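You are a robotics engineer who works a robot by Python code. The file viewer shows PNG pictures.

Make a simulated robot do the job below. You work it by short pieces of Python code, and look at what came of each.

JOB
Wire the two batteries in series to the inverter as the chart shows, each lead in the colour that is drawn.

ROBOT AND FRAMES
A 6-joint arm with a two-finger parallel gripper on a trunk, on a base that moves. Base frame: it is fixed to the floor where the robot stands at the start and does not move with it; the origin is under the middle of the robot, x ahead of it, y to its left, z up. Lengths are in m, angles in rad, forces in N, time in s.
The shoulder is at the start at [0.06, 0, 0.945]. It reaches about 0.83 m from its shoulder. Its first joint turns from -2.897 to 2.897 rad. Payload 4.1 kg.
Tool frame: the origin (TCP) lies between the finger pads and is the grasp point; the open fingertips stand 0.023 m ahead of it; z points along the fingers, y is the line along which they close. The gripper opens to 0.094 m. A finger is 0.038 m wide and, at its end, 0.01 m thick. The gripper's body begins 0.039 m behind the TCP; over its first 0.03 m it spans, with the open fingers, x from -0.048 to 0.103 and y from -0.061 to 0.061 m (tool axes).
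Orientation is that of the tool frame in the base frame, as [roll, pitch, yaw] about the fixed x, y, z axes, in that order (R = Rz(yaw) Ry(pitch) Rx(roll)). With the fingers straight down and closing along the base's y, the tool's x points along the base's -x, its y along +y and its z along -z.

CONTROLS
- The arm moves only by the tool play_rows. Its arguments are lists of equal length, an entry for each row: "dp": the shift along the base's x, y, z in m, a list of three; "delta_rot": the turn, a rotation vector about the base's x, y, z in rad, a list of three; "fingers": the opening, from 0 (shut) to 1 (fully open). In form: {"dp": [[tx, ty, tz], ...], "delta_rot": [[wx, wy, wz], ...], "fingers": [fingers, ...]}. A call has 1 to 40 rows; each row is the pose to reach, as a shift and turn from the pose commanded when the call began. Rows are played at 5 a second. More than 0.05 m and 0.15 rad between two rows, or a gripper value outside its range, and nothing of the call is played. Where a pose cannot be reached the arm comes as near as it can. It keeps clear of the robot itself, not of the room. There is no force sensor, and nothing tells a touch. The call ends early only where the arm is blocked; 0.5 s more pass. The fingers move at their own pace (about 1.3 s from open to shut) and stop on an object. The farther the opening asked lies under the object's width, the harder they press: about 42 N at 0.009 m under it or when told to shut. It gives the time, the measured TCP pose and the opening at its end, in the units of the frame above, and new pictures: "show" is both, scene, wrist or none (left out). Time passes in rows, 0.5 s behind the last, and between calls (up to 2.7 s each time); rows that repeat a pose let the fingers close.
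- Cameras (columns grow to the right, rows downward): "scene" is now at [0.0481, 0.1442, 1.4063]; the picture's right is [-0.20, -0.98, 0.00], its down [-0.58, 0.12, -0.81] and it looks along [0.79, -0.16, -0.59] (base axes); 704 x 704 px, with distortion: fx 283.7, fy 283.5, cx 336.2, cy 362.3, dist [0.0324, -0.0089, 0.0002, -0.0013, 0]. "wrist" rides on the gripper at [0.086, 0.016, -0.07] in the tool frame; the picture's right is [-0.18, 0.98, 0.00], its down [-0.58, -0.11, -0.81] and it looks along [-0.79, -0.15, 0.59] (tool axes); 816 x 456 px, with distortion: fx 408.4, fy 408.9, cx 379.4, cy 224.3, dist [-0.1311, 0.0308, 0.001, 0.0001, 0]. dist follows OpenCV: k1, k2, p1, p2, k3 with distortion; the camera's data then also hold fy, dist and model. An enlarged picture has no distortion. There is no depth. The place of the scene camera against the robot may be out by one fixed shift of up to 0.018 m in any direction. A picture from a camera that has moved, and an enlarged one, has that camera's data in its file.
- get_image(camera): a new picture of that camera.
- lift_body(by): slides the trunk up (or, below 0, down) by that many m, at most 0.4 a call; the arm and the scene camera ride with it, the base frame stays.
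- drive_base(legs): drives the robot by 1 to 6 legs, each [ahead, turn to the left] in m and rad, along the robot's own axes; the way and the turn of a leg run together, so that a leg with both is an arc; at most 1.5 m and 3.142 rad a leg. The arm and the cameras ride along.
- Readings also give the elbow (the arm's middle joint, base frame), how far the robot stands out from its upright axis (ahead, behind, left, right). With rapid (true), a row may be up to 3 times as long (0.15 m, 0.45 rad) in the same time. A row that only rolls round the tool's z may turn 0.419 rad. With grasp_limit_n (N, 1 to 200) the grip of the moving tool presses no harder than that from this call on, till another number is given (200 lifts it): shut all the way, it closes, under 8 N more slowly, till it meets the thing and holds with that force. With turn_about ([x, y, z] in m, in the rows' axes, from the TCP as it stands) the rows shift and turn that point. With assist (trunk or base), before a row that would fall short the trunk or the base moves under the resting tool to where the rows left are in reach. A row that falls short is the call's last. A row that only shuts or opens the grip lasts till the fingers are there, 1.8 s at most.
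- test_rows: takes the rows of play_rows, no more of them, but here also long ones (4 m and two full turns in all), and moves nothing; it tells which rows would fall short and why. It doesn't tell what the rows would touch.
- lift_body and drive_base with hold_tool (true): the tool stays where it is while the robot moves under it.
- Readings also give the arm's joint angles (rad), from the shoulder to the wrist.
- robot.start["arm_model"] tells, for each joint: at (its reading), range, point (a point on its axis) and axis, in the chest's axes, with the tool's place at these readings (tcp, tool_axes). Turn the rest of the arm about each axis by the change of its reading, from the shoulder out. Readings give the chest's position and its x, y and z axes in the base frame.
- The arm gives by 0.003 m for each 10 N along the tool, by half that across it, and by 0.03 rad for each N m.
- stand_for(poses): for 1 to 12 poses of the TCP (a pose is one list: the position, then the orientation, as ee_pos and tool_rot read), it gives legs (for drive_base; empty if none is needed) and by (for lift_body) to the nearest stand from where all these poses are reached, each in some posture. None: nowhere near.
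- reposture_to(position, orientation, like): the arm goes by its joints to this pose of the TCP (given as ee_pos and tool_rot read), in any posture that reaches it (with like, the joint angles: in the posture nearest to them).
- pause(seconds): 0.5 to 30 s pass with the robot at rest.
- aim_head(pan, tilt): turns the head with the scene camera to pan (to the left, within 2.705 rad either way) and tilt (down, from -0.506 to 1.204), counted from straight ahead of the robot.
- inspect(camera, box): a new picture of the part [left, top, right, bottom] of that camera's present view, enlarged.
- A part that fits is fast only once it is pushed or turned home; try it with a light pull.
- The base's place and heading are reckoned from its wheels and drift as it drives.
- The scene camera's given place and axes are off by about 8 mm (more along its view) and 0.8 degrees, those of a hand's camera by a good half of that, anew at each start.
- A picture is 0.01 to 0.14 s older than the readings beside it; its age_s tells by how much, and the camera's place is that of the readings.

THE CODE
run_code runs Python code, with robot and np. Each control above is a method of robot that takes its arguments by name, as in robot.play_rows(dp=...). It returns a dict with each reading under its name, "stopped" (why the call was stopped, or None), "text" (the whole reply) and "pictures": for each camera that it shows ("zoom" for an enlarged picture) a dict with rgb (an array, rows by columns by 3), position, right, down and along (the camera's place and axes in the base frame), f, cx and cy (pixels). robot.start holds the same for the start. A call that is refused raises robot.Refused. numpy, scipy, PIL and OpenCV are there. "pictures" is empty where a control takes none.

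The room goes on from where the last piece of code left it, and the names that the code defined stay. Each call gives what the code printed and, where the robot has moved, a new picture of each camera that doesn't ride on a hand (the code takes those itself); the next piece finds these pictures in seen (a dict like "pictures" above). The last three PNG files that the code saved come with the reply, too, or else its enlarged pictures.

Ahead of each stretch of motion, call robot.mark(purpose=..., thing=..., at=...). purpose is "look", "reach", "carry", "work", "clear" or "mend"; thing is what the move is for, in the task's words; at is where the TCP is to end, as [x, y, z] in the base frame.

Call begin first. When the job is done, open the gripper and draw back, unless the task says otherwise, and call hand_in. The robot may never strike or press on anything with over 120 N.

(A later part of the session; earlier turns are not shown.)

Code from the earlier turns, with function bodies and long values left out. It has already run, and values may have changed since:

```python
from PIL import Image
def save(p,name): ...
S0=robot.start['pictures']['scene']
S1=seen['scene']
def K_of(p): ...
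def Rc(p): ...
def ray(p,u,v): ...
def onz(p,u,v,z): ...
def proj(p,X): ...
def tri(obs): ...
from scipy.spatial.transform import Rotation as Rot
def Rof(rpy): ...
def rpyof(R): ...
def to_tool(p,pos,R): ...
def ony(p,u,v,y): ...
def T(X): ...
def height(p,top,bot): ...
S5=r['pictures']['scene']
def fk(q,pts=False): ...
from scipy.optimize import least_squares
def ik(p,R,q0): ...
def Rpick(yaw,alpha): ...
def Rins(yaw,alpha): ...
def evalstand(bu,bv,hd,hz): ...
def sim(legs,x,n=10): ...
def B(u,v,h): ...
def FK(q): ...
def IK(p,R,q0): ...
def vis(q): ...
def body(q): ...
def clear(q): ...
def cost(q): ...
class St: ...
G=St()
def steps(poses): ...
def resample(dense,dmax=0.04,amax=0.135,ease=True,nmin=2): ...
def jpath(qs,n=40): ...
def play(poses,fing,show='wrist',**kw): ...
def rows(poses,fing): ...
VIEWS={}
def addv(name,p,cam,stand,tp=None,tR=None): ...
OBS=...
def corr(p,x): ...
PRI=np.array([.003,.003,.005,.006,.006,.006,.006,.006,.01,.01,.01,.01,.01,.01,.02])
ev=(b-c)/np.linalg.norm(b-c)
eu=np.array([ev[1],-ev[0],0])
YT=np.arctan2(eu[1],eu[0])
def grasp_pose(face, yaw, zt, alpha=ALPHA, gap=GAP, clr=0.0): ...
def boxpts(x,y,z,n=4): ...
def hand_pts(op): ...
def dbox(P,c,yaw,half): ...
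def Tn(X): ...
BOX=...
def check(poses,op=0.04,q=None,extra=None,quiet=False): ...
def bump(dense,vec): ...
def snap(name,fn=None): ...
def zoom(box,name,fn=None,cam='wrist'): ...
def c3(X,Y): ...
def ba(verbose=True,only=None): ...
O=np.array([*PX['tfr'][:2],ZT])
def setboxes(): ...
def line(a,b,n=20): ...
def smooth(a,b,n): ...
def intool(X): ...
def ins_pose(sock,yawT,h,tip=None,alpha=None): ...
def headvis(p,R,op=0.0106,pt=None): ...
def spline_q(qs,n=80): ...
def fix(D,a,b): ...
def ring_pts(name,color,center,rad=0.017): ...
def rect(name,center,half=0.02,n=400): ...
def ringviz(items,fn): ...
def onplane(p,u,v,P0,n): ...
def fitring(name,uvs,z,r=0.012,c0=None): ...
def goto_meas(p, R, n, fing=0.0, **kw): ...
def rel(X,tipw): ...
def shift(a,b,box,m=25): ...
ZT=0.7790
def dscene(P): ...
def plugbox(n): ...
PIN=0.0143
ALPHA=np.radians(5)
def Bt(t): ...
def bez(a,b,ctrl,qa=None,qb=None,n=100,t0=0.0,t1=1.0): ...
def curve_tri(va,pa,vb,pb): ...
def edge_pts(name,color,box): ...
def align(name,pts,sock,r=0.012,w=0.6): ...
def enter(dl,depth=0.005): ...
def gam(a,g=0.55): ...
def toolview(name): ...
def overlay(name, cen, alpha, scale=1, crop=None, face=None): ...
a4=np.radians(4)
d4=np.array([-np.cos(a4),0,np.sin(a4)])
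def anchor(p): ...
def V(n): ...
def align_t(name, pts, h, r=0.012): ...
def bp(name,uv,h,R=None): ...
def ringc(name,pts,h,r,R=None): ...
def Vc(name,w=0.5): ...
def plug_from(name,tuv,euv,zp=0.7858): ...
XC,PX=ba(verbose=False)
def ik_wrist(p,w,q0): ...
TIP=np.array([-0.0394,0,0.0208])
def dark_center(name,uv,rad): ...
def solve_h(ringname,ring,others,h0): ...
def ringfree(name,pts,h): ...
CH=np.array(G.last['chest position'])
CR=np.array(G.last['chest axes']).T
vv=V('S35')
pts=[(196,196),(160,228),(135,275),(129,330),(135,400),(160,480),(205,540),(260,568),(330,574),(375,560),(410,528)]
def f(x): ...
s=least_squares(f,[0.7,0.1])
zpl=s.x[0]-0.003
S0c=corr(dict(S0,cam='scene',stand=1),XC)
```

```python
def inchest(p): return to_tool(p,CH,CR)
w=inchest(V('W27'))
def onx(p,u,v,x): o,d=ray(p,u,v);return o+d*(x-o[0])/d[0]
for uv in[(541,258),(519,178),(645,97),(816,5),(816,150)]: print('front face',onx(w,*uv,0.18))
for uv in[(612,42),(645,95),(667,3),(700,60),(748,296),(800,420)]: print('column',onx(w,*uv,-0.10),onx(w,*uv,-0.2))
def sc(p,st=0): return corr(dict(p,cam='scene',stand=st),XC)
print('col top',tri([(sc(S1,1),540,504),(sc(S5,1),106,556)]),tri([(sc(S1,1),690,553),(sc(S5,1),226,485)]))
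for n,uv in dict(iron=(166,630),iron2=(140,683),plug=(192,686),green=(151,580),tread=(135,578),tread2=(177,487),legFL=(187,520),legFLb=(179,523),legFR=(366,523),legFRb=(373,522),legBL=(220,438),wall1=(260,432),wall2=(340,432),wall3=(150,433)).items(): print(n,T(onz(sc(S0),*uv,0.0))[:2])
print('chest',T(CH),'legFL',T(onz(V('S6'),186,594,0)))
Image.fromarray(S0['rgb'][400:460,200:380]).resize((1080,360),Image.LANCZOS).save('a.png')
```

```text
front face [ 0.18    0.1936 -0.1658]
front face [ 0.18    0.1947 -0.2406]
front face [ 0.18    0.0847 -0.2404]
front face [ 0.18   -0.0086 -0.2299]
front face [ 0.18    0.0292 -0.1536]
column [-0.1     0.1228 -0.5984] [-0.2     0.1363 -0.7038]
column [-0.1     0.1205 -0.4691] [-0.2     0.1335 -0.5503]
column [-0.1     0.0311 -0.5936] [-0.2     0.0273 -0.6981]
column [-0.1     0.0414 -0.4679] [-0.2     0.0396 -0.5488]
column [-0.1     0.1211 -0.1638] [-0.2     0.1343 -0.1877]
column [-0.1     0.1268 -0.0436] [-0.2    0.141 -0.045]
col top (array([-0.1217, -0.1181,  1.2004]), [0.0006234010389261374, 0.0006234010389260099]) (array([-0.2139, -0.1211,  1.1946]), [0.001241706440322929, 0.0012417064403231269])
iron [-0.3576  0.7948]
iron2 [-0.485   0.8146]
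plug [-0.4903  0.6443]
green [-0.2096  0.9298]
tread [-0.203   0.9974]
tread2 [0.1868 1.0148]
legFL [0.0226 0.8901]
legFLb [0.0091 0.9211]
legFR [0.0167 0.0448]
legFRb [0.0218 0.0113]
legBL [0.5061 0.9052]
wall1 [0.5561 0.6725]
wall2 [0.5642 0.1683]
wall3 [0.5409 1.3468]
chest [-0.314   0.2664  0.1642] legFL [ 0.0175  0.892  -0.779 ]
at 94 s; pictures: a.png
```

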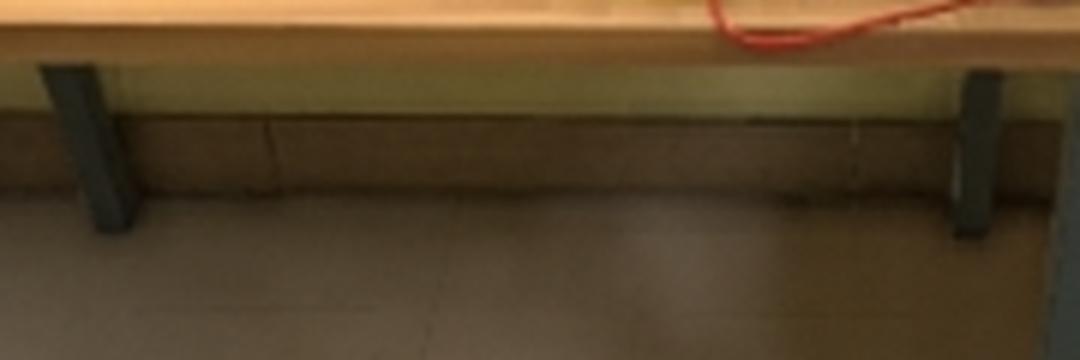

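```python
BOX['wall']=([0.668,0.4,0.3],0,[0.1,2,1]);plugbox('gm')
BOX['fin1']=([0.27,0.394,0.06],0,[0.07,0.003,0.06]);BOX['fin2']=([0.27,0.65,0.06],0,[0.07,0.003,0.06])
b2tip=PX['b2tip'].copy();b2end=onz(V('W6b'),238,98,0.7858);b1tip=PX['b1tip'].copy();b1end=onz(V('W6b'),354,43,0.7858);print(T(b2tip),T(b2end),T(b1tip),T(b1end))
def pick_for(tip,end):
    d=(tip-end)*[1,1,0];d/=np.linalg.norm(d);return grasp_pose(tip-d*PIN,np.arctan2(d[1],d[0]),0.779,alpha=ALPHA,gap=0.008)
CH1,CR1=CH.copy(),CR.copy()
def trystand(ub,vb,hd):
    global CH,CR
    CH=B(ub,vb,0.9445+0.213-ZT);CR=Rot.from_euler('z',YT+hd).as_matrix()
    BOX['plate']=([ub+0.04*np.cos(hd)-0.045*np.sin(hd),vb+0.04*np.sin(hd)+0.045*np.cos(hd),0.3785-0.203],hd,[0.14,0.152,0.037])
    L=[('b2',pick_for(b2tip,b2end),[0,0.8,0,1.5,0,0.8,1.5]),('b1',pick_for(b1tip,b1end),[0,0.8,0,1.5,0,0.8,1.5])]
    for n,yw in(('nm',15),('im',15),('ip',15)): L.append((n,ins_pose(PX[n],yw,-0.014),[1.2,0.6,0,2,1.7,1.5,0]))
    L.append(('r1',pick_for(B(0.075,0.09,0),B(0.125,0.095,0)),[1.2,0.6,0,2,0,0.6,1.7]))
    for n,ps,q0_ in L:
        q,e=IK(*ps,q0_);_,o=check([ps],op=0.03,q=q,quiet=True);print(n,q.round(2),round(e,4),{k[0][0]+k[1]:round(v[0]*1000) for k,v in o.items() if v[0]<0.045})
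    CH,CR=CH1.copy(),CR1.copy();del BOX['plate']
for st in[(-0.06,0.46,0.1),(-0.02,0.47,0.1)]: print(st);trystand(*st)
```

```text
[0.4251 0.4459 0.0073] [0.4408 0.4964 0.0068] [0.4919 0.4257 0.0073] [0.5077 0.4789 0.0068]
(-0.06, 0.46, 0.1)
b2 [ 0.02  1.05  0.    1.72 -0.2   0.41  2.14] 0.0 {'ftable': 0}
b1 [ 0.07  1.17  0.    1.42 -0.15  0.59  2.02] 0.0 {'fwall': 28, 'ftable': 0, 'hwall': -8, 'awall': 4}
nm [ 1.08  1.14  0.    2.03  1.9   1.49 -0.03] 0.0 {'finv': 38, 'fgreen': 7, 'fplug_np': -3, 'hinv': 9, 'hgreen': 25, 'hgrey': 39, 'hplug_np': 39, 'hchart': 32, 'ainv': 14}
im [ 1.69  1.22  0.    2.07  1.3   1.44 -0.14] 0.0 {'finv': 7, 'hinv': -1}
ip [1.73 1.23 0.   1.9  1.25 1.49 0.02] 0.0 {'finv': 7, 'hinv': 24}
r1 [ 1.32  0.99  0.    1.92 -0.32  0.27  2.13] 0.0 {'finv': 12, 'ftable': 0, 'hinv': -7}
(-0.02, 0.47, 0.1)
b2 [ 0.04  1.    0.    1.88 -0.28  0.3   2.2 ] 0.0 {'ftable': 0}
b1 [ 0.09  1.09  0.    1.61 -0.18  0.47  2.04] 0.0 {'fwall': 28, 'ftable': 0, 'hwall': -8, 'awall': 4}
nm [ 1.21  1.14  0.    2.07  1.78  1.5  -0.06] 0.0 {'finv': 38, 'fgreen': 7, 'fplug_np': -3, 'hinv': 9, 'hgreen': 25, 'hgrey': 39, 'hplug_np': 39, 'hchart': 32, 'ainv': 14}
im [ 1.82  1.22  0.    2.03  1.17  1.44 -0.09] 0.0 {'finv': 7, 'hinv': -1}
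ip [1.84 1.23 0.   1.85 1.14 1.51 0.05] 0.0 {'finv': 7, 'hinv': 24}
r1 [ 1.43  0.99  0.    1.93 -0.35  0.26  2.05] 0.0 {'finv': 12, 'ftable': 0, 'hinv': -7}
at 94 s; pictures: none, as the robot has not moved
```

```python
hz=G.R[:,2]*[1,1,0];hz/=np.linalg.norm(hz)
pe=B(0.10,0.20,0.17);Re=Rpick(YT+np.radians(-62),ALPHA);qe,e=IK(pe,Re,[0.1,0.2,0,2,0,0.8,1.0]);print(qe,e)
def wristpath(a,b,ctrl,qa,qb,t0=0.05,t1=0.95):
    D0=bez(a,b,ctrl);s=np.r_[0,np.cumsum(np.linalg.norm(np.diff([p for p,R in D0],axis=0),axis=1))];s/=s[-1]
    qa,_=IK(*a,qa);Qs=[];q=qa.copy()
    for (p,R),mm in zip(D0,s):
        q=ik_wrist(p,qa[4:]+(qb[4:]-qa[4:])*np.clip((mm-t0)/(t1-t0),0,1),q);Qs.append(q)
    return [FK(q)[:2] for q in Qs]
D=wristpath((G.p,G.R),(pe,Re),[G.p-hz*0.09+[0,0,0.015],B(0.28,0.14,0.27),B(0.17,0.17,0.26)],G.q,qe,t0=0.2,t1=1.0)
P=resample(D,dmax=0.03,amax=0.143);Q,_=check(P,op=0.02)
for i,(p,R) in enumerate(P):
    if i%2==0: F_,H_=hand_pts(0.02);print(i,T(p).round(3),'low',round((p+H_@R.T)[:,2].min()-ZT,3),Q[i].round(2))
print(robot.test_rows(**rows(P[:40],0.2))['text'])
x0=[*T(CH)[:2],np.arctan2(CR[1,0],CR[0,0])-YT];print(x0)
s=least_squares(lambda a: sim([(a[0],a[1]),(a[0],a[2])],x0)[-1]-[-0.07,0.46,0.1],[0.2,0.7,-0.9]);print(s.x)
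tr=sim([(s.x[0],s.x[1]),(s.x[0],s.x[2])],x0)
for x in tr[::2]:
    Rb=np.array([[np.cos(x[2]),-np.sin(x[2])],[np.sin(x[2]),np.cos(x[2])]])
    ob=np.array([(-0.49,0.644),(-0.358,0.79),(-0.42,0.78),(-0.21,0.92),(0.02,0.05),(0.055,0.05),(0.02,0.885),(0.055,0.885),(0.0,-0.06)])
    L=np.abs((ob-x[:2])@Rb-[0.02,0])-[0.283,0.272];print(x.round(2),np.linalg.norm(np.maximum(L,0),axis=1).round(2),'plate u',max((x[:2]+Rb@c_)[0] for c_ in([.18,.2],[.18,-.106])).round(2),'col u',max((x[:2]+Rb@c_)[0] for c_ in([-.1,.13],[-.1,-.13],[-.26,-.13])).round(2),'hand',(x[:2]+Rb@[0.414,-0.066]).round(2))
```

```text
[ 0.1448  0.0048  0.      2.0663 -0.0824  1.0197  0.9735] 7.854846587004756e-13
rows 35 step [0.029 0.14 ] ikerr 0.0 maxdq [0.02 0.09 0.   0.09 0.03 0.07 0.13] qmin [ 0.14 -0.13  0.    1.77 -0.71 -0.91 -2.71] qmax [ 0.37  0.69  0.    2.18 -0.08  1.02  0.97]
{('fing', 'plug_gm'): (3, 0), ('fing', 'plug_gp'): (10, 0), ('fing', 'grey'): (10, 0), ('hand', 'inv'): (14, 0), ('arm', 'inv'): (21, 0), ('fing', 'green'): (29, 0), ('fing', 'plug_np'): (32, 0), ('hand', 'green'): (38, 0), ('hand', 'grey'): (40, 0), ('fing', 'inv'): (45, 0)}
0 [0.359 0.144 0.127] low 0.082 [ 0.34  0.69  0.    1.77 -0.71 -0.91 -2.71]
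2 [0.316 0.138 0.154] low 0.11 [ 0.37  0.53  0.    1.94 -0.71 -0.91 -2.71]
4 [0.3   0.138 0.17 ] low 0.124 [ 0.36  0.42  0.    2.01 -0.67 -0.79 -2.47]
6 [0.288 0.139 0.184] low 0.137 [ 0.34  0.33  0.    2.06 -0.63 -0.65 -2.22]
8 [0.275 0.141 0.197] low 0.146 [ 0.32  0.25  0.    2.09 -0.58 -0.52 -1.97]
10 [0.262 0.144 0.209] low 0.158 [ 0.29  0.17  0.    2.11 -0.54 -0.39 -1.72]
12 [0.247 0.148 0.219] low 0.173 [ 0.27  0.1   0.    2.13 -0.5  -0.26 -1.47]
14 [0.232 0.153 0.227] low 0.189 [ 0.24  0.03  0.    2.15 -0.46 -0.13 -1.23]
16 [0.216 0.158 0.231] low 0.196 [ 0.22 -0.02  0.    2.16 -0.41 -0.01 -0.99]
18 [0.199 0.163 0.231] low 0.199 [ 0.2  -0.07  0.    2.17 -0.38  0.12 -0.75]
20 [0.183 0.169 0.229] low 0.192 [ 0.18 -0.1   0.    2.18 -0.34  0.24 -0.51]
22 [0.168 0.174 0.224] low 0.189 [ 0.17 -0.12  0.    2.18 -0.3   0.36 -0.28]
24 [0.153 0.179 0.217] low 0.191 [ 0.15 -0.13  0.    2.17 -0.26  0.48 -0.05]
26 [0.14  0.184 0.209] low 0.197 [ 0.15 -0.13  0.    2.16 -0.22  0.61  0.18]
28 [0.127 0.189 0.199] low 0.205 [ 0.14 -0.11  0.    2.14 -0.18  0.72  0.41]
30 [0.116 0.194 0.188] low 0.21 [ 0.14 -0.07  0.    2.11 -0.14  0.84  0.63]
32 [0.105 0.198 0.177] low 0.208 [ 0.14 -0.03  0.    2.08 -0.1   0.96  0.85]
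34 [0.1  0.2  0.17] low 0.206 [ 0.14  0.    0.    2.07 -0.08  1.02  0.97]
every row is in reach
[np.float64(-0.3139905462219536), np.float64(0.26636306666920867), np.float64(-0.005215561077303865)]
[ 0.1663  1.2992 -1.194 ]
[-0.31  0.27 -0.01] [0.1  0.25 0.24 0.38 0.03 0.07 0.35 0.35 0.05] plate u -0.13 col u -0.41 hand [0.1 0.2]
[-0.28  0.27  0.25] [0.14 0.25 0.26 0.34 0.02 0.03 0.29 0.3  0.12] plate u -0.08 col u -0.35 hand [0.14 0.31]
[-0.25  0.28  0.51] [0.16 0.22 0.24 0.27 0.06 0.08 0.26 0.28 0.15] plate u -0.04 col u -0.27 hand [0.14 0.43]
[-0.22  0.3   0.77] [0.16 0.17 0.21 0.21 0.08 0.1  0.28 0.3  0.14] plate u -0.02 col u -0.2 hand [0.12 0.55]
[-0.2   0.33  1.03] [0.14 0.1  0.14 0.2  0.06 0.09 0.29 0.31 0.1 ] plate u -0.02 col u -0.14 hand [0.07 0.65]
[-0.19  0.36  1.29] [0.09 0.07 0.07 0.23 0.01 0.05 0.26 0.27 0.09] plate u -0.04 col u -0.09 hand [-0.01  0.74]
[-0.18  0.39  1.06] [0.13 0.08 0.13 0.14 0.07 0.1  0.22 0.24 0.11] plate u 0.0 col u -0.11 hand [0.08 0.72]
[-0.16  0.42  0.82] [0.13 0.13 0.17 0.11 0.11 0.13 0.16 0.18 0.17] plate u 0.04 col u -0.13 hand [0.17 0.67]
[-0.13  0.44  0.58] [0.1  0.15 0.17 0.17 0.14 0.16 0.07 0.1  0.22] plate u 0.08 col u -0.14 hand [0.25 0.61]
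[-0.1   0.45  0.34] [0.05 0.13 0.14 0.2  0.15 0.16 0.09 0.08 0.25] plate u 0.1 col u -0.15 hand [0.31 0.53]
[-0.07  0.46  0.1 ] [0.14 0.09 0.1  0.2  0.14 0.15 0.14 0.14 0.25] plate u 0.12 col u -0.16 hand [0.35 0.44]
at 94 s; pictures: scene
```

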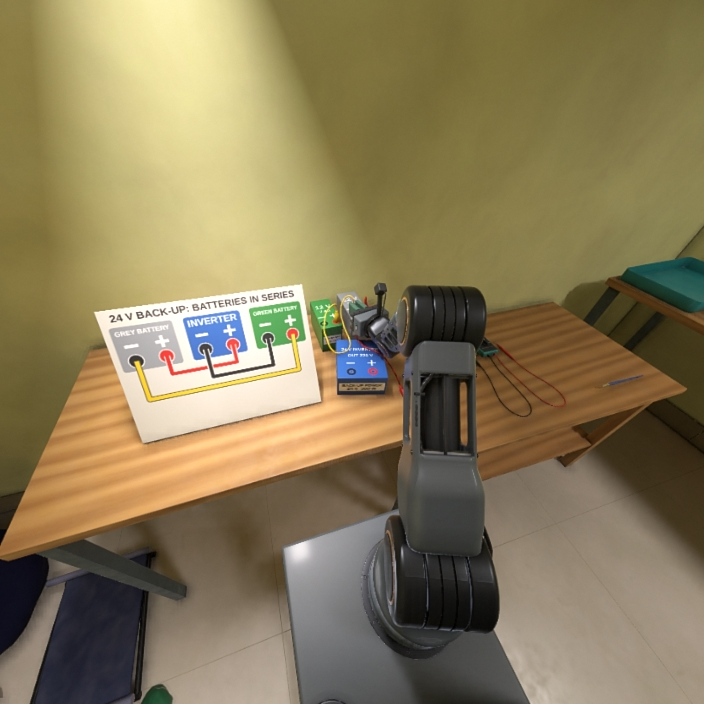

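```python
ob=np.array([(-0.49,0.644),(-0.53,0.65),(-0.358,0.79),(-0.42,0.78),(-0.485,0.80),(-0.21,0.92),(0.017,0.05),(0.055,0.05),(0.017,0.01),(0.02,0.885),(0.055,0.885),(0.0,-0.06),(0.0,-0.10),(-0.2,0.997)])
def clr(tr):
    out=[]
    for x in tr:
        Rb=np.array([[np.cos(x[2]),-np.sin(x[2])],[np.sin(x[2]),np.cos(x[2])]])
        L=np.abs((ob-x[:2])@Rb-[0.02,0])-[0.283,0.272];dd=np.linalg.norm(np.maximum(L,0),axis=1)+np.minimum(L.max(1),0)
        out.append(min(dd.min(),-max((x[:2]+Rb@c_)[0] for c_ in([-.1,.13],[-.1,-.13],[-.26,-.13]))))
    return np.array(out)
from scipy.optimize import minimize
def costd(a):
    legs=a.reshape(-1,2);tr=sim(legs,x0,12);c_=clr(tr)[4:];e=tr[-1]
    return np.abs(legs[:,0]).sum()+0.25*np.abs(legs[:,1]).sum()+400*np.sum(np.maximum(0,0.065-c_)**2)+800*((e[0]+0.075)**2+(e[1]-0.45)**2)+10*(e[2]-0.15)**2
bestd=None
for a0 in([-0.1,0.4,0.35,0.2,0.05,-0.45],[-0.06,0.7,0.3,0,0.08,-0.55],[-0.15,0.1,0.2,0.7,0.25,-0.65]):
    s=minimize(costd,a0,method='Powell',options=dict(maxiter=30));s=minimize(costd,s.x,method='Nelder-Mead',options=dict(maxiter=600))
    tr=sim(s.x.reshape(-1,2),x0,12);print(round(s.fun,3),s.x.round(3),tr[-1].round(3),clr(tr).round(2))
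    if bestd is None or s.fun<bestd.fun: bestd=s
```

```text
0.926 [-0.175  0.347  0.412  0.285  0.052 -0.46 ] [-0.075  0.448  0.166] [0.03 0.04 0.04 0.05 0.06 0.07 0.07 0.08 0.09 0.1  0.11 0.12 0.11 0.1
 0.09 0.1  0.1  0.1  0.1  0.11 0.11 0.11 0.11 0.11 0.08 0.07 0.06 0.06
 0.07 0.07 0.07 0.07 0.07 0.08 0.09 0.1  0.11]
1.047 [ 0.105  1.15   0.155 -0.663  0.055 -0.3  ] [-0.074  0.448  0.182] [ 0.03 -0.    0.    0.02  0.04  0.06  0.07  0.08  0.09  0.09  0.08  0.08
  0.06  0.07  0.08  0.09  0.09  0.1   0.11  0.11  0.12  0.11  0.1   0.08
  0.07  0.08  0.07  0.07  0.06  0.06  0.06  0.06  0.07  0.08  0.09  0.1
  0.11]
0.926 [-0.175  0.347  0.412  0.285  0.052 -0.461] [-0.075  0.448  0.166] [0.03 0.04 0.04 0.05 0.06 0.07 0.07 0.08 0.09 0.1  0.11 0.12 0.11 0.1
 0.09 0.1  0.1  0.1  0.1  0.11 0.11 0.11 0.11 0.11 0.08 0.07 0.06 0.06
 0.07 0.07 0.07 0.07 0.07 0.08 0.09 0.1  0.11]
at 94 s; pictures: none, as the robot has not moved
```

```python
robot.mark(purpose='clear',thing='yellow plug in grey battery -',at=P[2][0].tolist())
pn=(G.p-[0,0,0.0008],G.R)
r=play([pn,pn]+P[:3],[0.2]*5,show='none');snap('W36','a.png')
robot.mark(purpose='reach',thing='black lead behind the chart',at=pick_for(b2tip,b2end)[0].tolist())
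r=play(P[3:],list(np.linspace(0.2,0.33,4))+[0.33]*(len(P)-7),show='none');snap('W37','b.png')
zoom([295,270,425,420],'S37','c.png','scene')
```

```text
t 95.4 stopped None T [0.3144 0.1396 0.1547] err mm [-1.2  1.7  1. ] rot [-0.002 -0.002 -0.003] open 0.0187 q [ 0.37  0.53  0.    1.95 -0.7  -0.92 -2.72] chest [0.3832, 0.1602, 0.9434]
t 102.3 stopped None T [0.1021 0.2009 0.1685] err mm [ 2.2  0.4 -1.5] rot [ 0.003  0.002 -0.   ] open 0.0309 q [ 0.14  0.02  0.    2.06 -0.08  1.01  0.98] chest [0.3831, 0.1603, 0.9434]
at 102 s; pictures: scene, a.png, b.png, c.png
```

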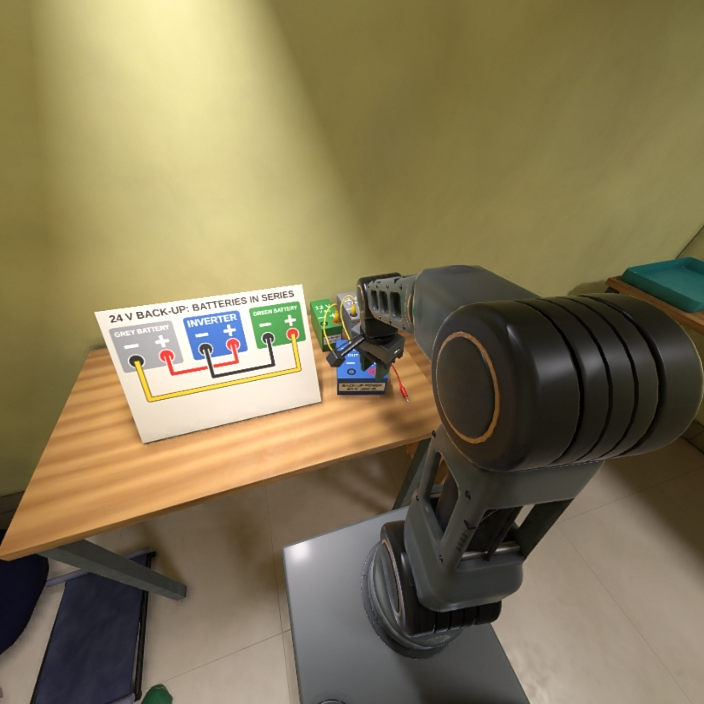

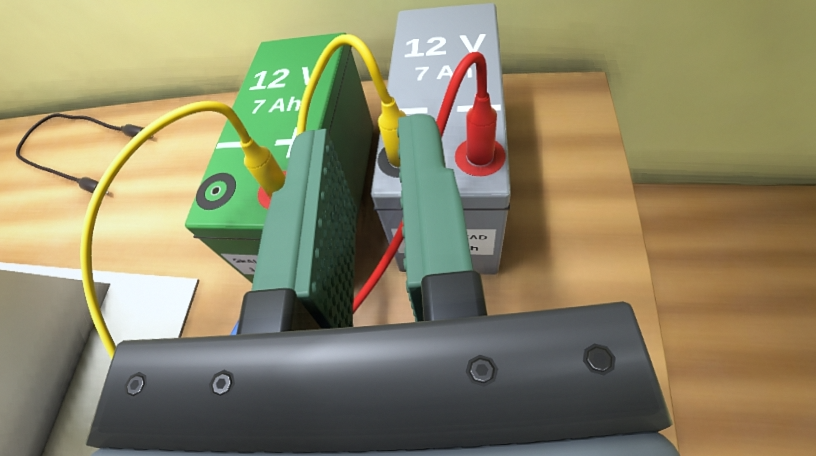

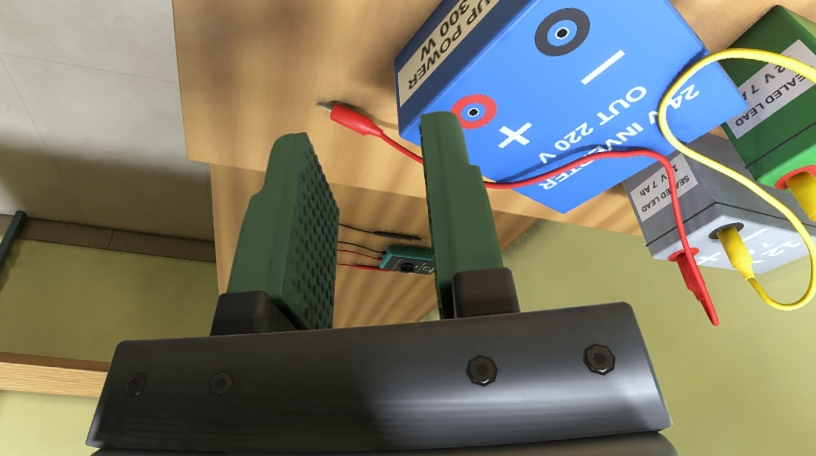

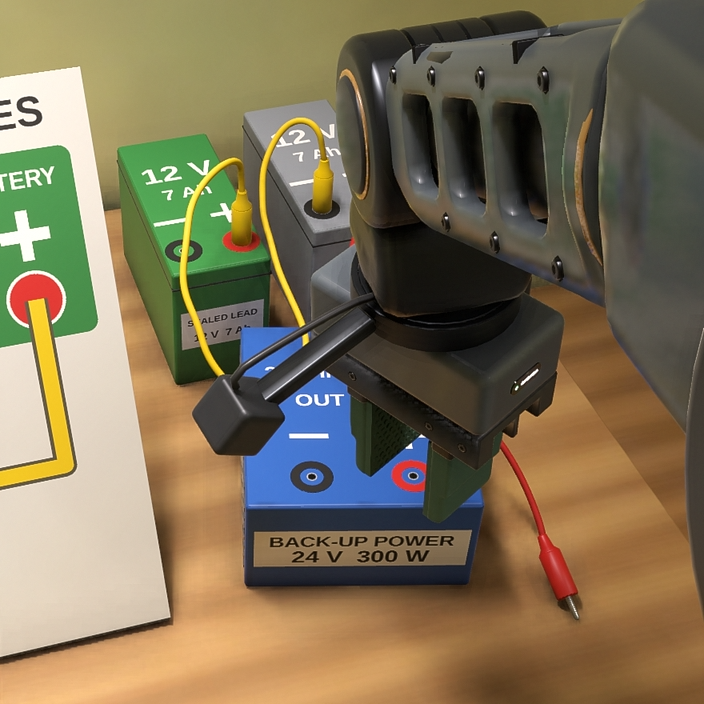

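```python
zoom([290,0,620,185],'W37a','a.png')
OBS['im'].append(('W37',562,33));OBS['ip'].append(('W37',474,112))
r=robot.lift_body(by=0.21);print(r['text'])
G.last=r
t=T(np.array(r['ee_pos']));print(t)
if t[2]>0.36:
    robot.aim_head(pan=-0.62,tilt=1.0)
    r=robot.drive_base(legs=bestd.x.reshape(-1,2).round(3).tolist());print(r['text']);G.last=r
```

```text
t: 105.4
ee_pos: [0.7772, 0.014, 1.1571]
tool_rot: [3.141, 0.085, 1.865]
opening: 0.0309
joint angles: [0.145, 0.012, 0.0, 2.063, -0.08, 1.018, 0.97]
elbow: [0.4786, 0.1349, 1.4643]
trunk travel left (down, up): [-0.585, 0.005]
robot x, y, heading: [0.3783, 0.1617, -0.199]
stands out: [0.469, 0.263, 0.273, 0.268]
chest position: [0.3825, 0.1592, 1.1529]
chest axes: [[0.9797, -0.2003, 0.0001], [0.2003, 0.9797, 0.0], [-0.0001, 0.0001, 1.0]]
head pan, tilt: [-0.298, 0.798]
[0.101  0.1998 0.3781]
t: 111.7
ee_pos: [1.0832, 0.2396, 1.1567]
tool_rot: [3.14, 0.085, 2.062]
opening: 0.0309
joint angles: [0.147, 0.012, 0.0, 2.063, -0.079, 1.018, 0.97]
elbow: [0.7665, 0.2999, 1.465]
trunk travel left (down, up): [-0.583, 0.007]
robot x, y, heading: [0.6687, 0.3036, -0.007]
stands out: [0.469, 0.261, 0.268, 0.268]
chest position: [0.6681, 0.305, 1.1538]
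chest axes: [[1.0, -0.0031, 0.0003], [0.0031, 1.0, -0.0001], [-0.0002, 0.0001, 1.0]]
head pan, tilt: [-0.621, 1.002]
at 112 s; pictures: scene, a.png
```

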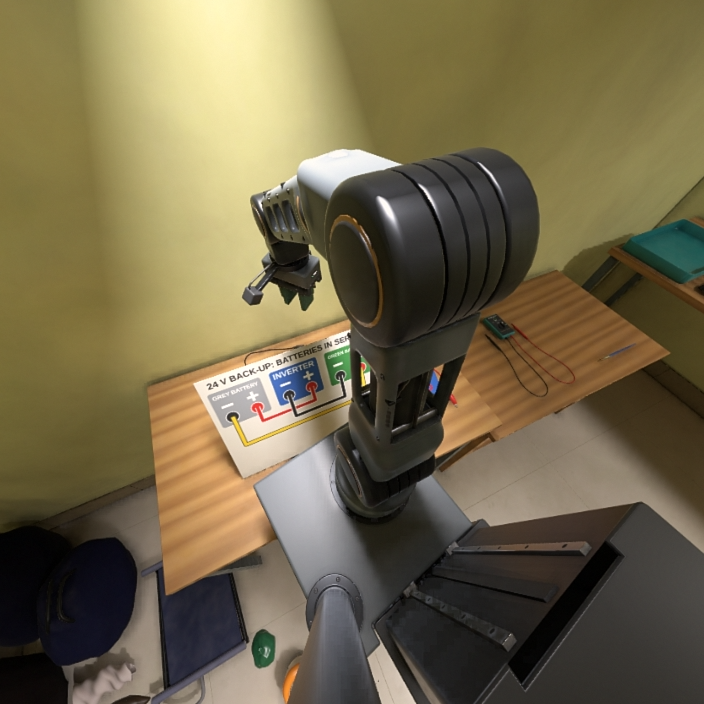

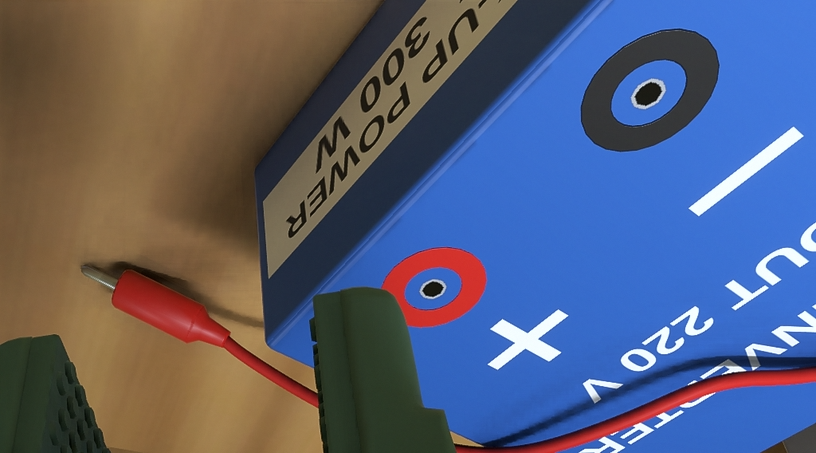

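```python
G.stand=2;r=G.last
G.mp=np.array(r['ee_pos']);G.mR=Rof(r['tool_rot']);G.p=G.mp.copy();G.R=G.mR.copy();G.q=np.array(r['joint angles'])
CH=np.array(r['chest position']);CR=np.array(r['chest axes']).T
NX=18;XC=np.r_[XC,0,0,0];PRI=np.r_[PRI,.01,.01,.02]
snap('W38','a.png');zoom([135,320,365,490],'S38','b.png','scene')
for n in('nm','im','ip','gp'): print(n,proj(V('W38'),PX[n]))
print(T(CH),T(G.p))
```

```text
nm [[275.3283 106.4876]]
im [[101.5298  48.5568]]
ip [[88.2883 81.3889]]
gp [[260.2707 179.6616]]
[-0.0628  0.464   0.3748] [0.3571 0.4808 0.3777]
at 112 s; pictures: a.png, b.png
```

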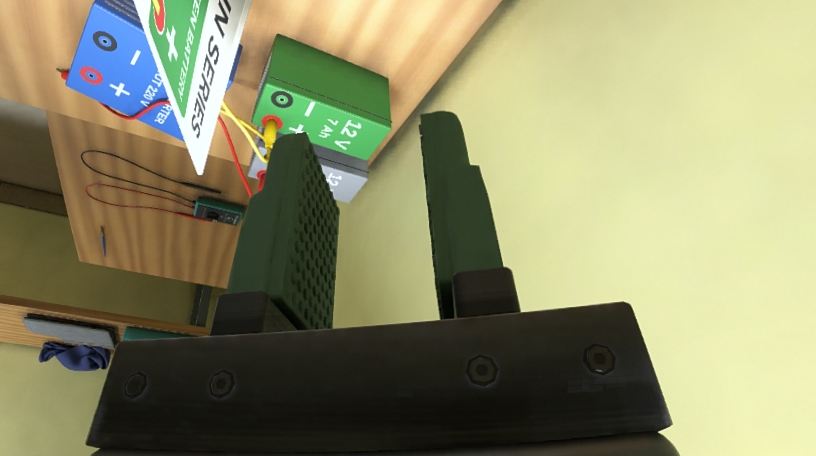

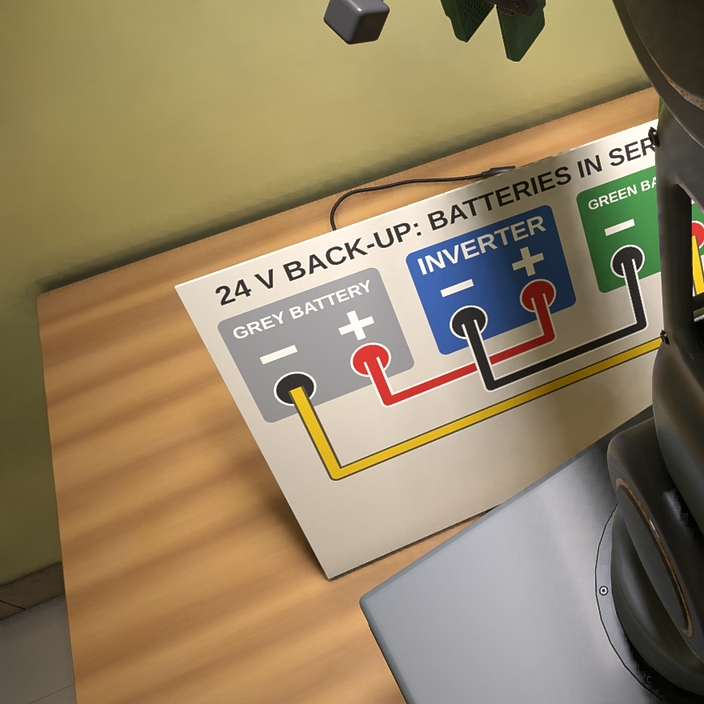

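```python
zoom([60,20,320,190],'W38a','a.png');V('W38a');V('W37a');V('W37')
def zobs(name,src,uv,z,rad=14):
    X=onz(V(src),*uv,z);return (name,*dark_center(name,proj(V(name),X)[0],rad))
OBS['im'][-1]=('W37a',649,94);OBS['ip'][-1]=('W37a',433,289)
OBS['nm'].append(zobs('W38a','W38',(281.5,99),PX['nm'][2],8));OBS['im'].append(zobs('W38a','W38',(105,41),PX['im'][2],8));OBS['ip'].append(zobs('W38a','W38',(91.5,75),PX['ip'][2],8))
OBS['chtr'].append(('W38',199.5,174))
OBS['chtl']=[('Zc',35,136),('S6',94,312),('S38',175,286)];OBS['chbl']=[('Zc',50,546),('S6',143,443),('S38',329,580)];OBS['tbl']=[('W2a',95,239),('S38',37,295)]
XC,PX=ba(only=['nm','im','ip','chtr','chtl','chbl','tbl','b2tip'])
```

```text
cost 38.4 x [ 0.0005 -0.0056 -0.0012  0.0011  0.0071  0.0035 -0.0008  0.0111 -0.0066
  0.0157 -0.0076 -0.0193  0.0027  0.007   0.     -0.0042 -0.0034 -0.011 ] sd [0.0002 0.0004 0.0005 0.0013 0.0011 0.0011 0.0025 0.0021 0.0016 0.0025
 0.003  0.0018 0.0012 0.0014 0.0024 0.0006 0.0019 0.0026]
{'tip': array([0.0184, 0.0009, 0.0223]), 'step': array([0.0184, 0.0133, 0.0005]), 'co': array([ 0.0196,  0.0147, -0.0277]), 'ci': array([ 0.0192,  0.0041, -0.0274]), 'far': array([-0.0176,  0.0006,  0.0216]), 'b1': array([ 0.0261,  0.0394, -0.0484]), 'b2': array([ 0.026 ,  0.0217, -0.0483])}
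nm [0.3673 0.2469 0.0959] sd [0.5 0.5 0.5] [('Zb', [0.1, -1.1]), ('Z1', [0.2, -1.1]), ('W2b', [0.3, -0.2]), ('W6b', [2.0, 0.6]), ('W26a', [-1.8, 0.5]), ('W38a', [-0.9, -0.5])]
im [0.1808 0.2232 0.0708] sd [0.4 0.5 0.5] [('Zb', [0.2, 1.2]), ('Z1', [0.2, 1.0]), ('W13', [0.2, -0.9]), ('W37a', [-0.6, 0.6]), ('W38a', [0.0, -0.3])]
ip [0.1658 0.1691 0.0708] sd [0.4 0.5 0.5] [('Zb', [0.2, 1.1]), ('Z1', [1.1, 1.2]), ('W1', [-0.0, -0.5]), ('W13', [-0.3, -0.3]), ('W37a', [0.5, 0.6]), ('W38a', [0.6, -0.1])]
chtr [0.3085 0.3126 0.2657] sd [0.9 1.  0.9] [('Zc', [0.2, 1.1]), ('Z1', [-0.9, 0.2]), ('W38', [-0.0, 0.5])]
b2tip [0.4253 0.446  0.0073] sd [0.9 1.7 0.9] [('W6b', [0.4, 0.1]), ('W2a', [-0.5, 0.4])]
chtl [0.3079 0.7332 0.2655] sd [3.  1.6 2.4] [('Zc', [0.5, -0.4]), ('S6', [0.1, 0.0]), ('S38', [-0.3, 0.3])]
chbl [0.1572 0.7332 0.0018] sd [2.6 1.6 3.2] [('Zc', [-0.5, -0.5]), ('S6', [0.0, 1.1]), ('S38', [0.2, -0.9])]
tbl [0.5486 0.9393 0.0027] sd [2.1 2.9 2.2] [('W2a', [-0.2, -0.4]), ('S38', [0.1, 0.3])]
at 112 s; pictures: a.png
```

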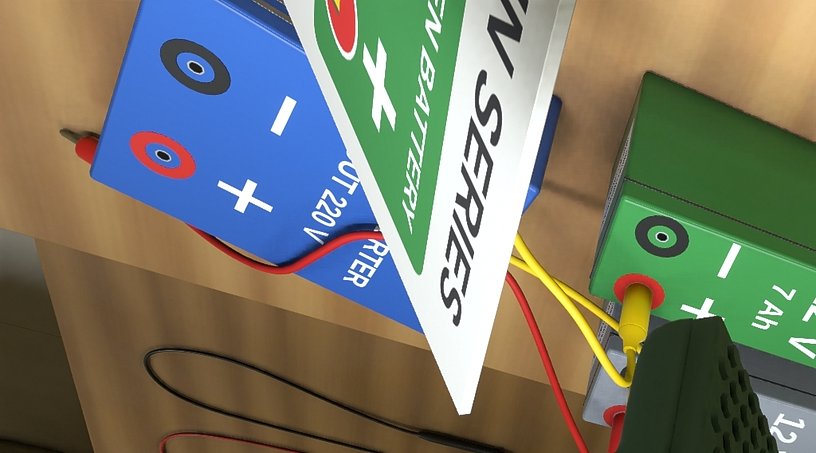

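```python
Rz2=Rot.from_euler('z',XC[17]).as_matrix();c0=np.array([0.3,0.1,0]);t2=np.array([XC[15],XC[16],0])
def to2(X): return Rz2.T@(X-c0-t2)+c0
b2tip,b2end,b1tip,b1end=[to2(x) for x in(PX['b2tip'],b2end,PX['b1tip'],b1end)]
PX1=dict(PX);PX={k:to2(v) for k,v in PX.items()}
O=to2(O);eu=Rz2.T@eu;ev=Rz2.T@ev;YT=np.arctan2(eu[1],eu[0])
def V(n):
    anchor(VIEWS[n]);q=corr(VIEWS[n],XC);q['position']=to2(q['position'])
    for k in('right','down','along'): q[k]=Rz2.T@q[k]
    return q
def toolview(name):
    p=VIEWS[name];anchor(p);q=corr(dict(p,stand=1),XC);return to_tool(q,p['tp'],p['tR'])
t=T(CH);hd=np.arctan2(CR[1,0],CR[0,0])-YT;print(t,hd)
BOX['plate']=([t[0]+0.04*np.cos(hd)-0.045*np.sin(hd),t[1]+0.04*np.sin(hd)+0.045*np.cos(hd),t[2]-0.203],hd,[0.14,0.152,0.037])
gp_,gR=pick_for(b2tip,b2end);hp=gp_+[0,0,0.05]
qh,e=IK(hp,gR,[0,0.9,0,1.7,-0.2,0.5,2.1]);print(qh,e,T(hp))
D=bez((G.p,G.R),(hp,gR),[B(0.44,0.48,0.37),hp+[0,0,0.15]],t0=0.0,t1=0.5)
P=resample(D,dmax=0.033);check(P,op=0.032);check([(gp_,gR)],op=0.03,q=qh)
print(np.array([T(p) for p,R in P[::2]]).round(3))
print(robot.test_rows(**rows(P+[(gp_,gR)],0.33))['text'])
```

```text
[-0.0633  0.4562  0.3748] 0.1822134046062248
[ 0.104   0.9092  0.      1.7805 -0.1729  0.4904  2.1011] 2.6049189486834367e-14 [0.438  0.4874 0.0746]
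rows 15 step [0.031 0.126] ikerr 0.0 maxdq [0.01 0.08 0.   0.05 0.01 0.07 0.14] qmin [ 0.1   0.04  0.    1.78 -0.17  0.49  1.02] qmax [ 0.14  0.91  0.    2.04 -0.08  1.02  2.1 ]
{}
rows 1 step [0.363 0.975] ikerr 0.0 maxdq [0.04 1.04 0.   0.35 0.12 0.59 1.16] qmin [ 0.1   1.05  0.    1.71 -0.2   0.42  2.13] qmax [ 0.1   1.05  0.    1.71 -0.2   0.42  2.13]
{('fing', 'table'): (0, 0), ('arm', 'chart'): (45, 0)}
[[0.364 0.47  0.377]
 [0.397 0.475 0.358]
 [0.418 0.479 0.321]
 [0.429 0.482 0.279]
 [0.434 0.485 0.231]
 [0.437 0.486 0.17 ]
 [0.438 0.487 0.108]
 [0.438 0.487 0.075]]
every row is in reach
at 112 s; pictures: scene
```

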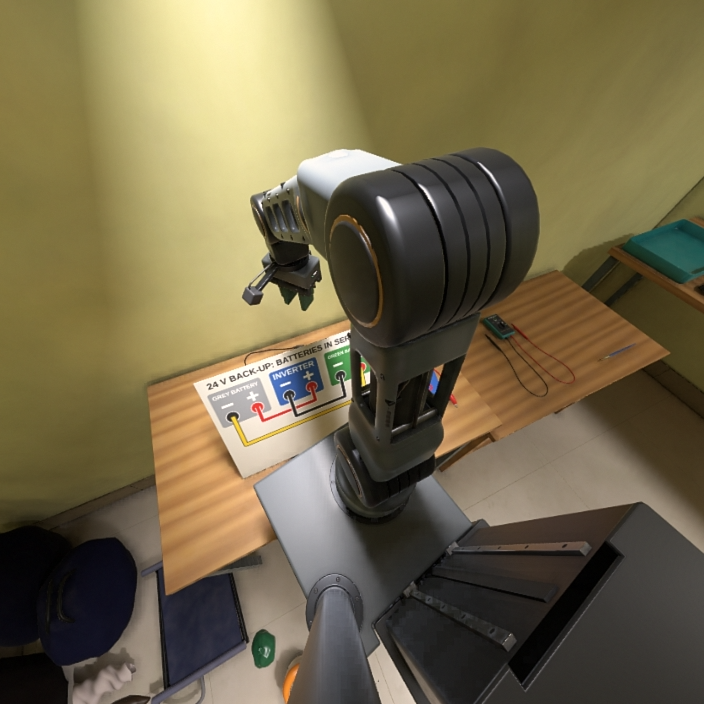

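```python
robot.mark(purpose='reach',thing='black lead, near plug',at=gp_.tolist())
r=play(P,0.33,show='none');snap('W39','a.png');zoom([270,20,560,200],'W39a','b.png')
```

```text
t 115.1 stopped None T [0.4387 0.4869 0.0751] err mm [ 0.6 -0.6  0.5] rot [ 0.001 -0.     0.003] open 0.0309 q [ 0.1   0.9   0.    1.78 -0.17  0.5   2.1 ] chest [0.6682, 0.305, 1.1538]
at 115 s; pictures: scene, a.png, b.png
```

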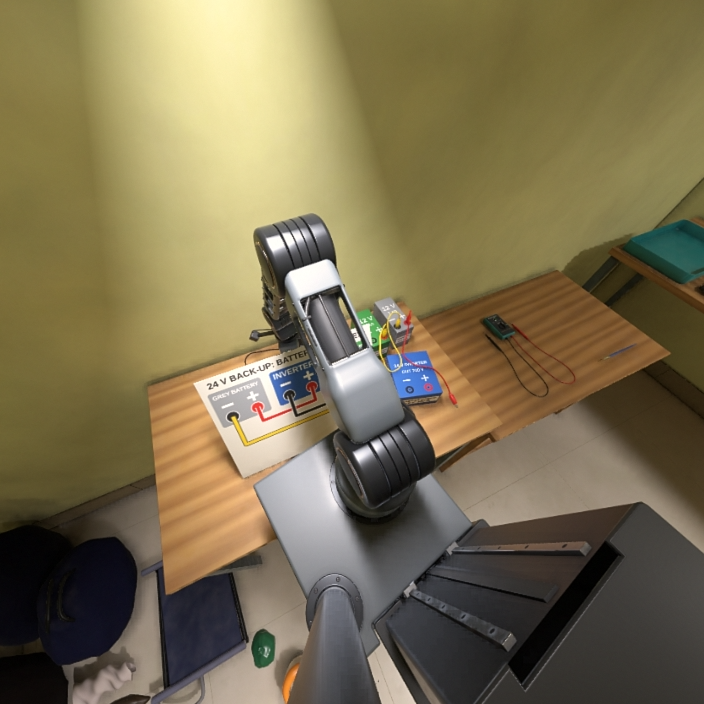

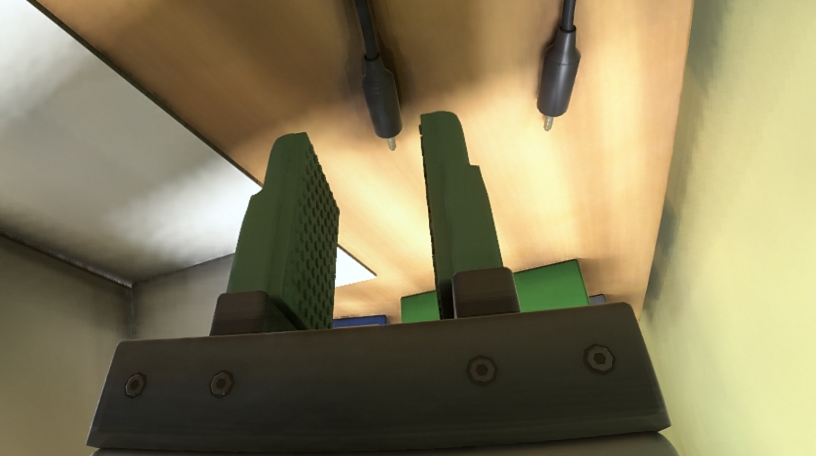

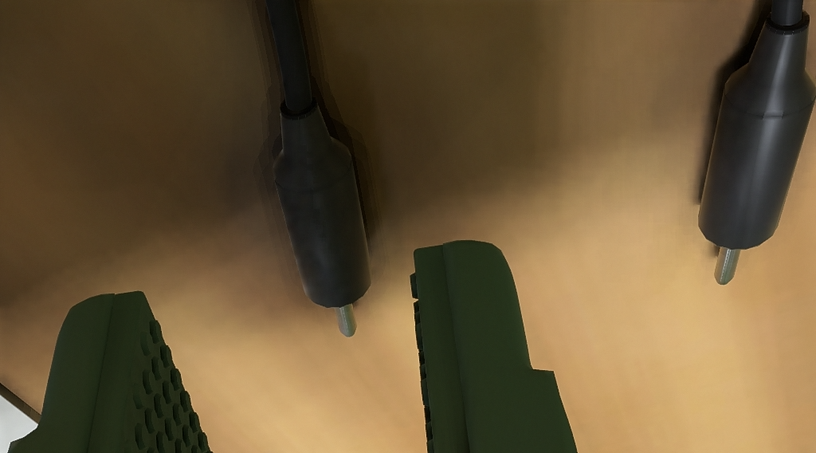

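```python
tip,d,yaw=plug_from('W39a',(347.5,333.5),(298.5,107))
t1,d1,y1=plug_from('W39a',(723,282),(788,20))
gp_,gR=grasp_pose(tip-d*PIN,yaw,0.7788,alpha=ALPHA,gap=0.0085)
P=smooth((G.p,G.R),(gp_,gR),6);check(P,op=0.028)
r=play(P,0.29,show='none');zoom([270,60,520,280],'W40a')
Image.fromarray(np.concatenate([gam(VIEWS['W28a']['rgb'],0.7),gam(VIEWS['W40a']['rgb'],0.7)],0)).save('a.png')
```

```text
tip [0.4256 0.444  0.0068] end [0.441  0.4926 0.0068] L 0.051 yaw -107.6
tip [0.4925 0.4232 0.0068] end [0.5075 0.4724 0.0068] L 0.0515 yaw -107.0
rows 6 step [0.013 0.002] ikerr 0.0 maxdq [0.   0.04 0.   0.02 0.01 0.02 0.01] qmin [ 0.1   0.92  0.    1.71 -0.2   0.43  2.1 ] qmax [ 0.11  1.05  0.    1.78 -0.17  0.49  2.13]
{('fing', 'table'): (0, 5), ('arm', 'chart'): (46, 5)}
t 116.8 stopped None T [0.4397 0.4862 0.0255] err mm [0.9 0.4 1.1] rot [0.001 0.003 0.004] open 0.0266 q [ 0.11  1.04  0.    1.71 -0.2   0.43  2.13] chest [0.6683, 0.3049, 1.1538]
at 117 s; pictures: scene, a.png
```

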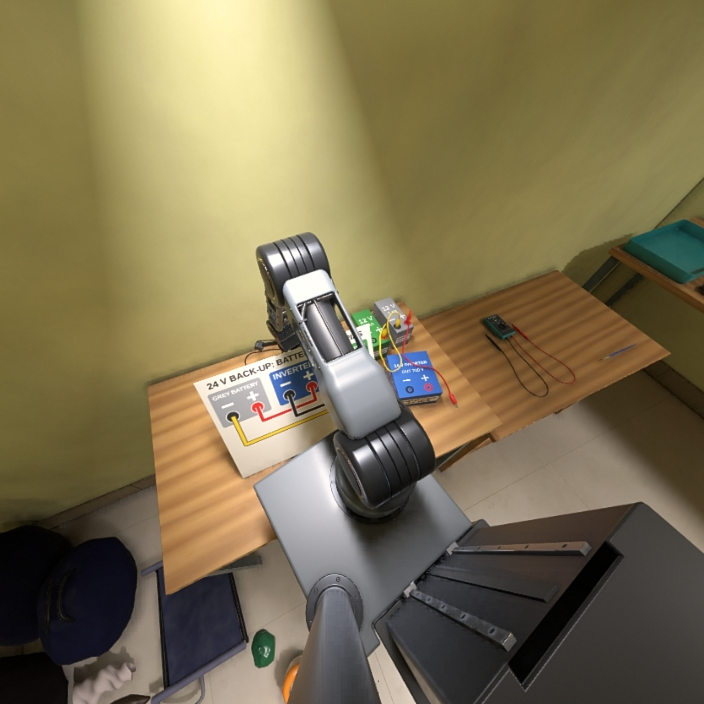

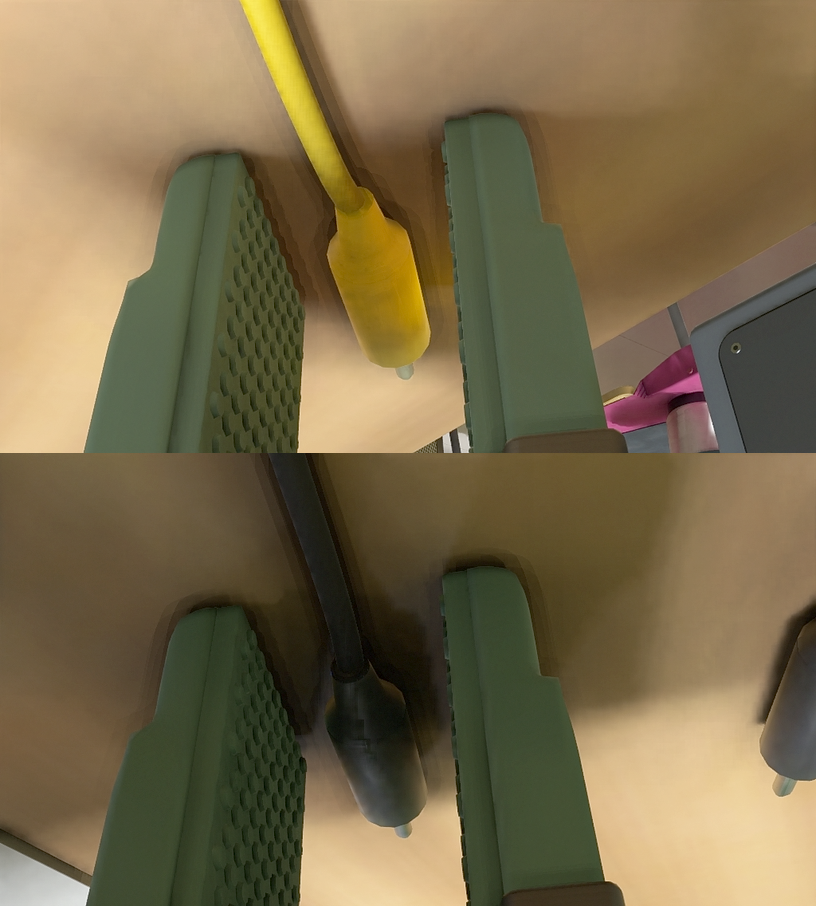

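```python
r=play([(G.p,G.R)],[0.0],show='none');zoom([340,200,420,270],'W41c');zoom([250,130,530,320],'W41a','b.png')
TIP=np.array([-0.0405,0,0.0209])
Image.fromarray(overlay('W41c',TIP,a4,1,None,TIP-d4*PIN)).save('a.png')
ya=[(243,135),(232,113),(210,104),(180,112),(140,138),(110,175),(90,225),(87,275),(97,320),(110,350)]
yb=[(241,190),(239,165),(228,159),(208,168),(192,200),(184,250),(185,300),(198,345),(222,378)]
YA=curve_tri('W36',ya,'S37',yb);print(YA.round(3))
yc=[(385,95),(370,58),(345,38),(320,55),(305,95),(302,128)];yd=[(323,155),(318,128),(300,121),(278,135),(265,175),(268,225),(285,280),(305,340)]
YB=curve_tri('W36',yc,'S37',yd);print(YB.round(3))
bc=[(193,81),(165,72),(140,63),(118,60),(95,72),(79,93),(88,106),(115,116),(144,129)]
cp=np.array([onz(V('W26'),*c_,ZT+.002) for c_ in bc]);print('black len',np.linalg.norm(np.diff(cp,axis=0),axis=1).sum(),Tn(cp).round(3))
zoom([340,285,470,415],'S41','c.png','scene')
```

```text
t 117.5 stopped None T [0.4393 0.4866 0.0254] err mm [0.6 0.8 1. ] rot [0.001 0.003 0.004] open 0.0115 q [ 0.11  1.04  0.    1.71 -0.2   0.43  2.13] chest [0.6683, 0.3049, 1.1538]
[[0.396 0.235 0.105 0.   ]
 [0.393 0.229 0.125 0.   ]
 [0.382 0.228 0.142 0.   ]
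 [0.368 0.231 0.152 0.   ]
 [0.351 0.24  0.156 0.   ]
 [0.336 0.25  0.153 0.   ]
 [0.317 0.257 0.145 0.   ]
 [0.301 0.263 0.132 0.   ]
 [0.287 0.265 0.116 0.   ]
 [0.277 0.264 0.105 0.   ]]
[[0.448 0.168 0.079 0.   ]
 [0.434 0.167 0.118 0.   ]
 [0.398 0.163 0.157 0.   ]
 [0.372 0.164 0.169 0.   ]
 [0.353 0.165 0.168 0.   ]
 [0.381 0.189 0.124 0.   ]]
black len 0.35398429166499534 [[0.511 0.478 0.002]
 [0.525 0.526 0.002]
 [0.54  0.574 0.002]
 [0.545 0.615 0.002]
 [0.524 0.637 0.002]
 [0.487 0.634 0.002]
 [0.468 0.602 0.002]
 [0.456 0.549 0.002]
 [0.442 0.498 0.002]]
at 118 s; pictures: scene, b.png, a.png, c.png
```

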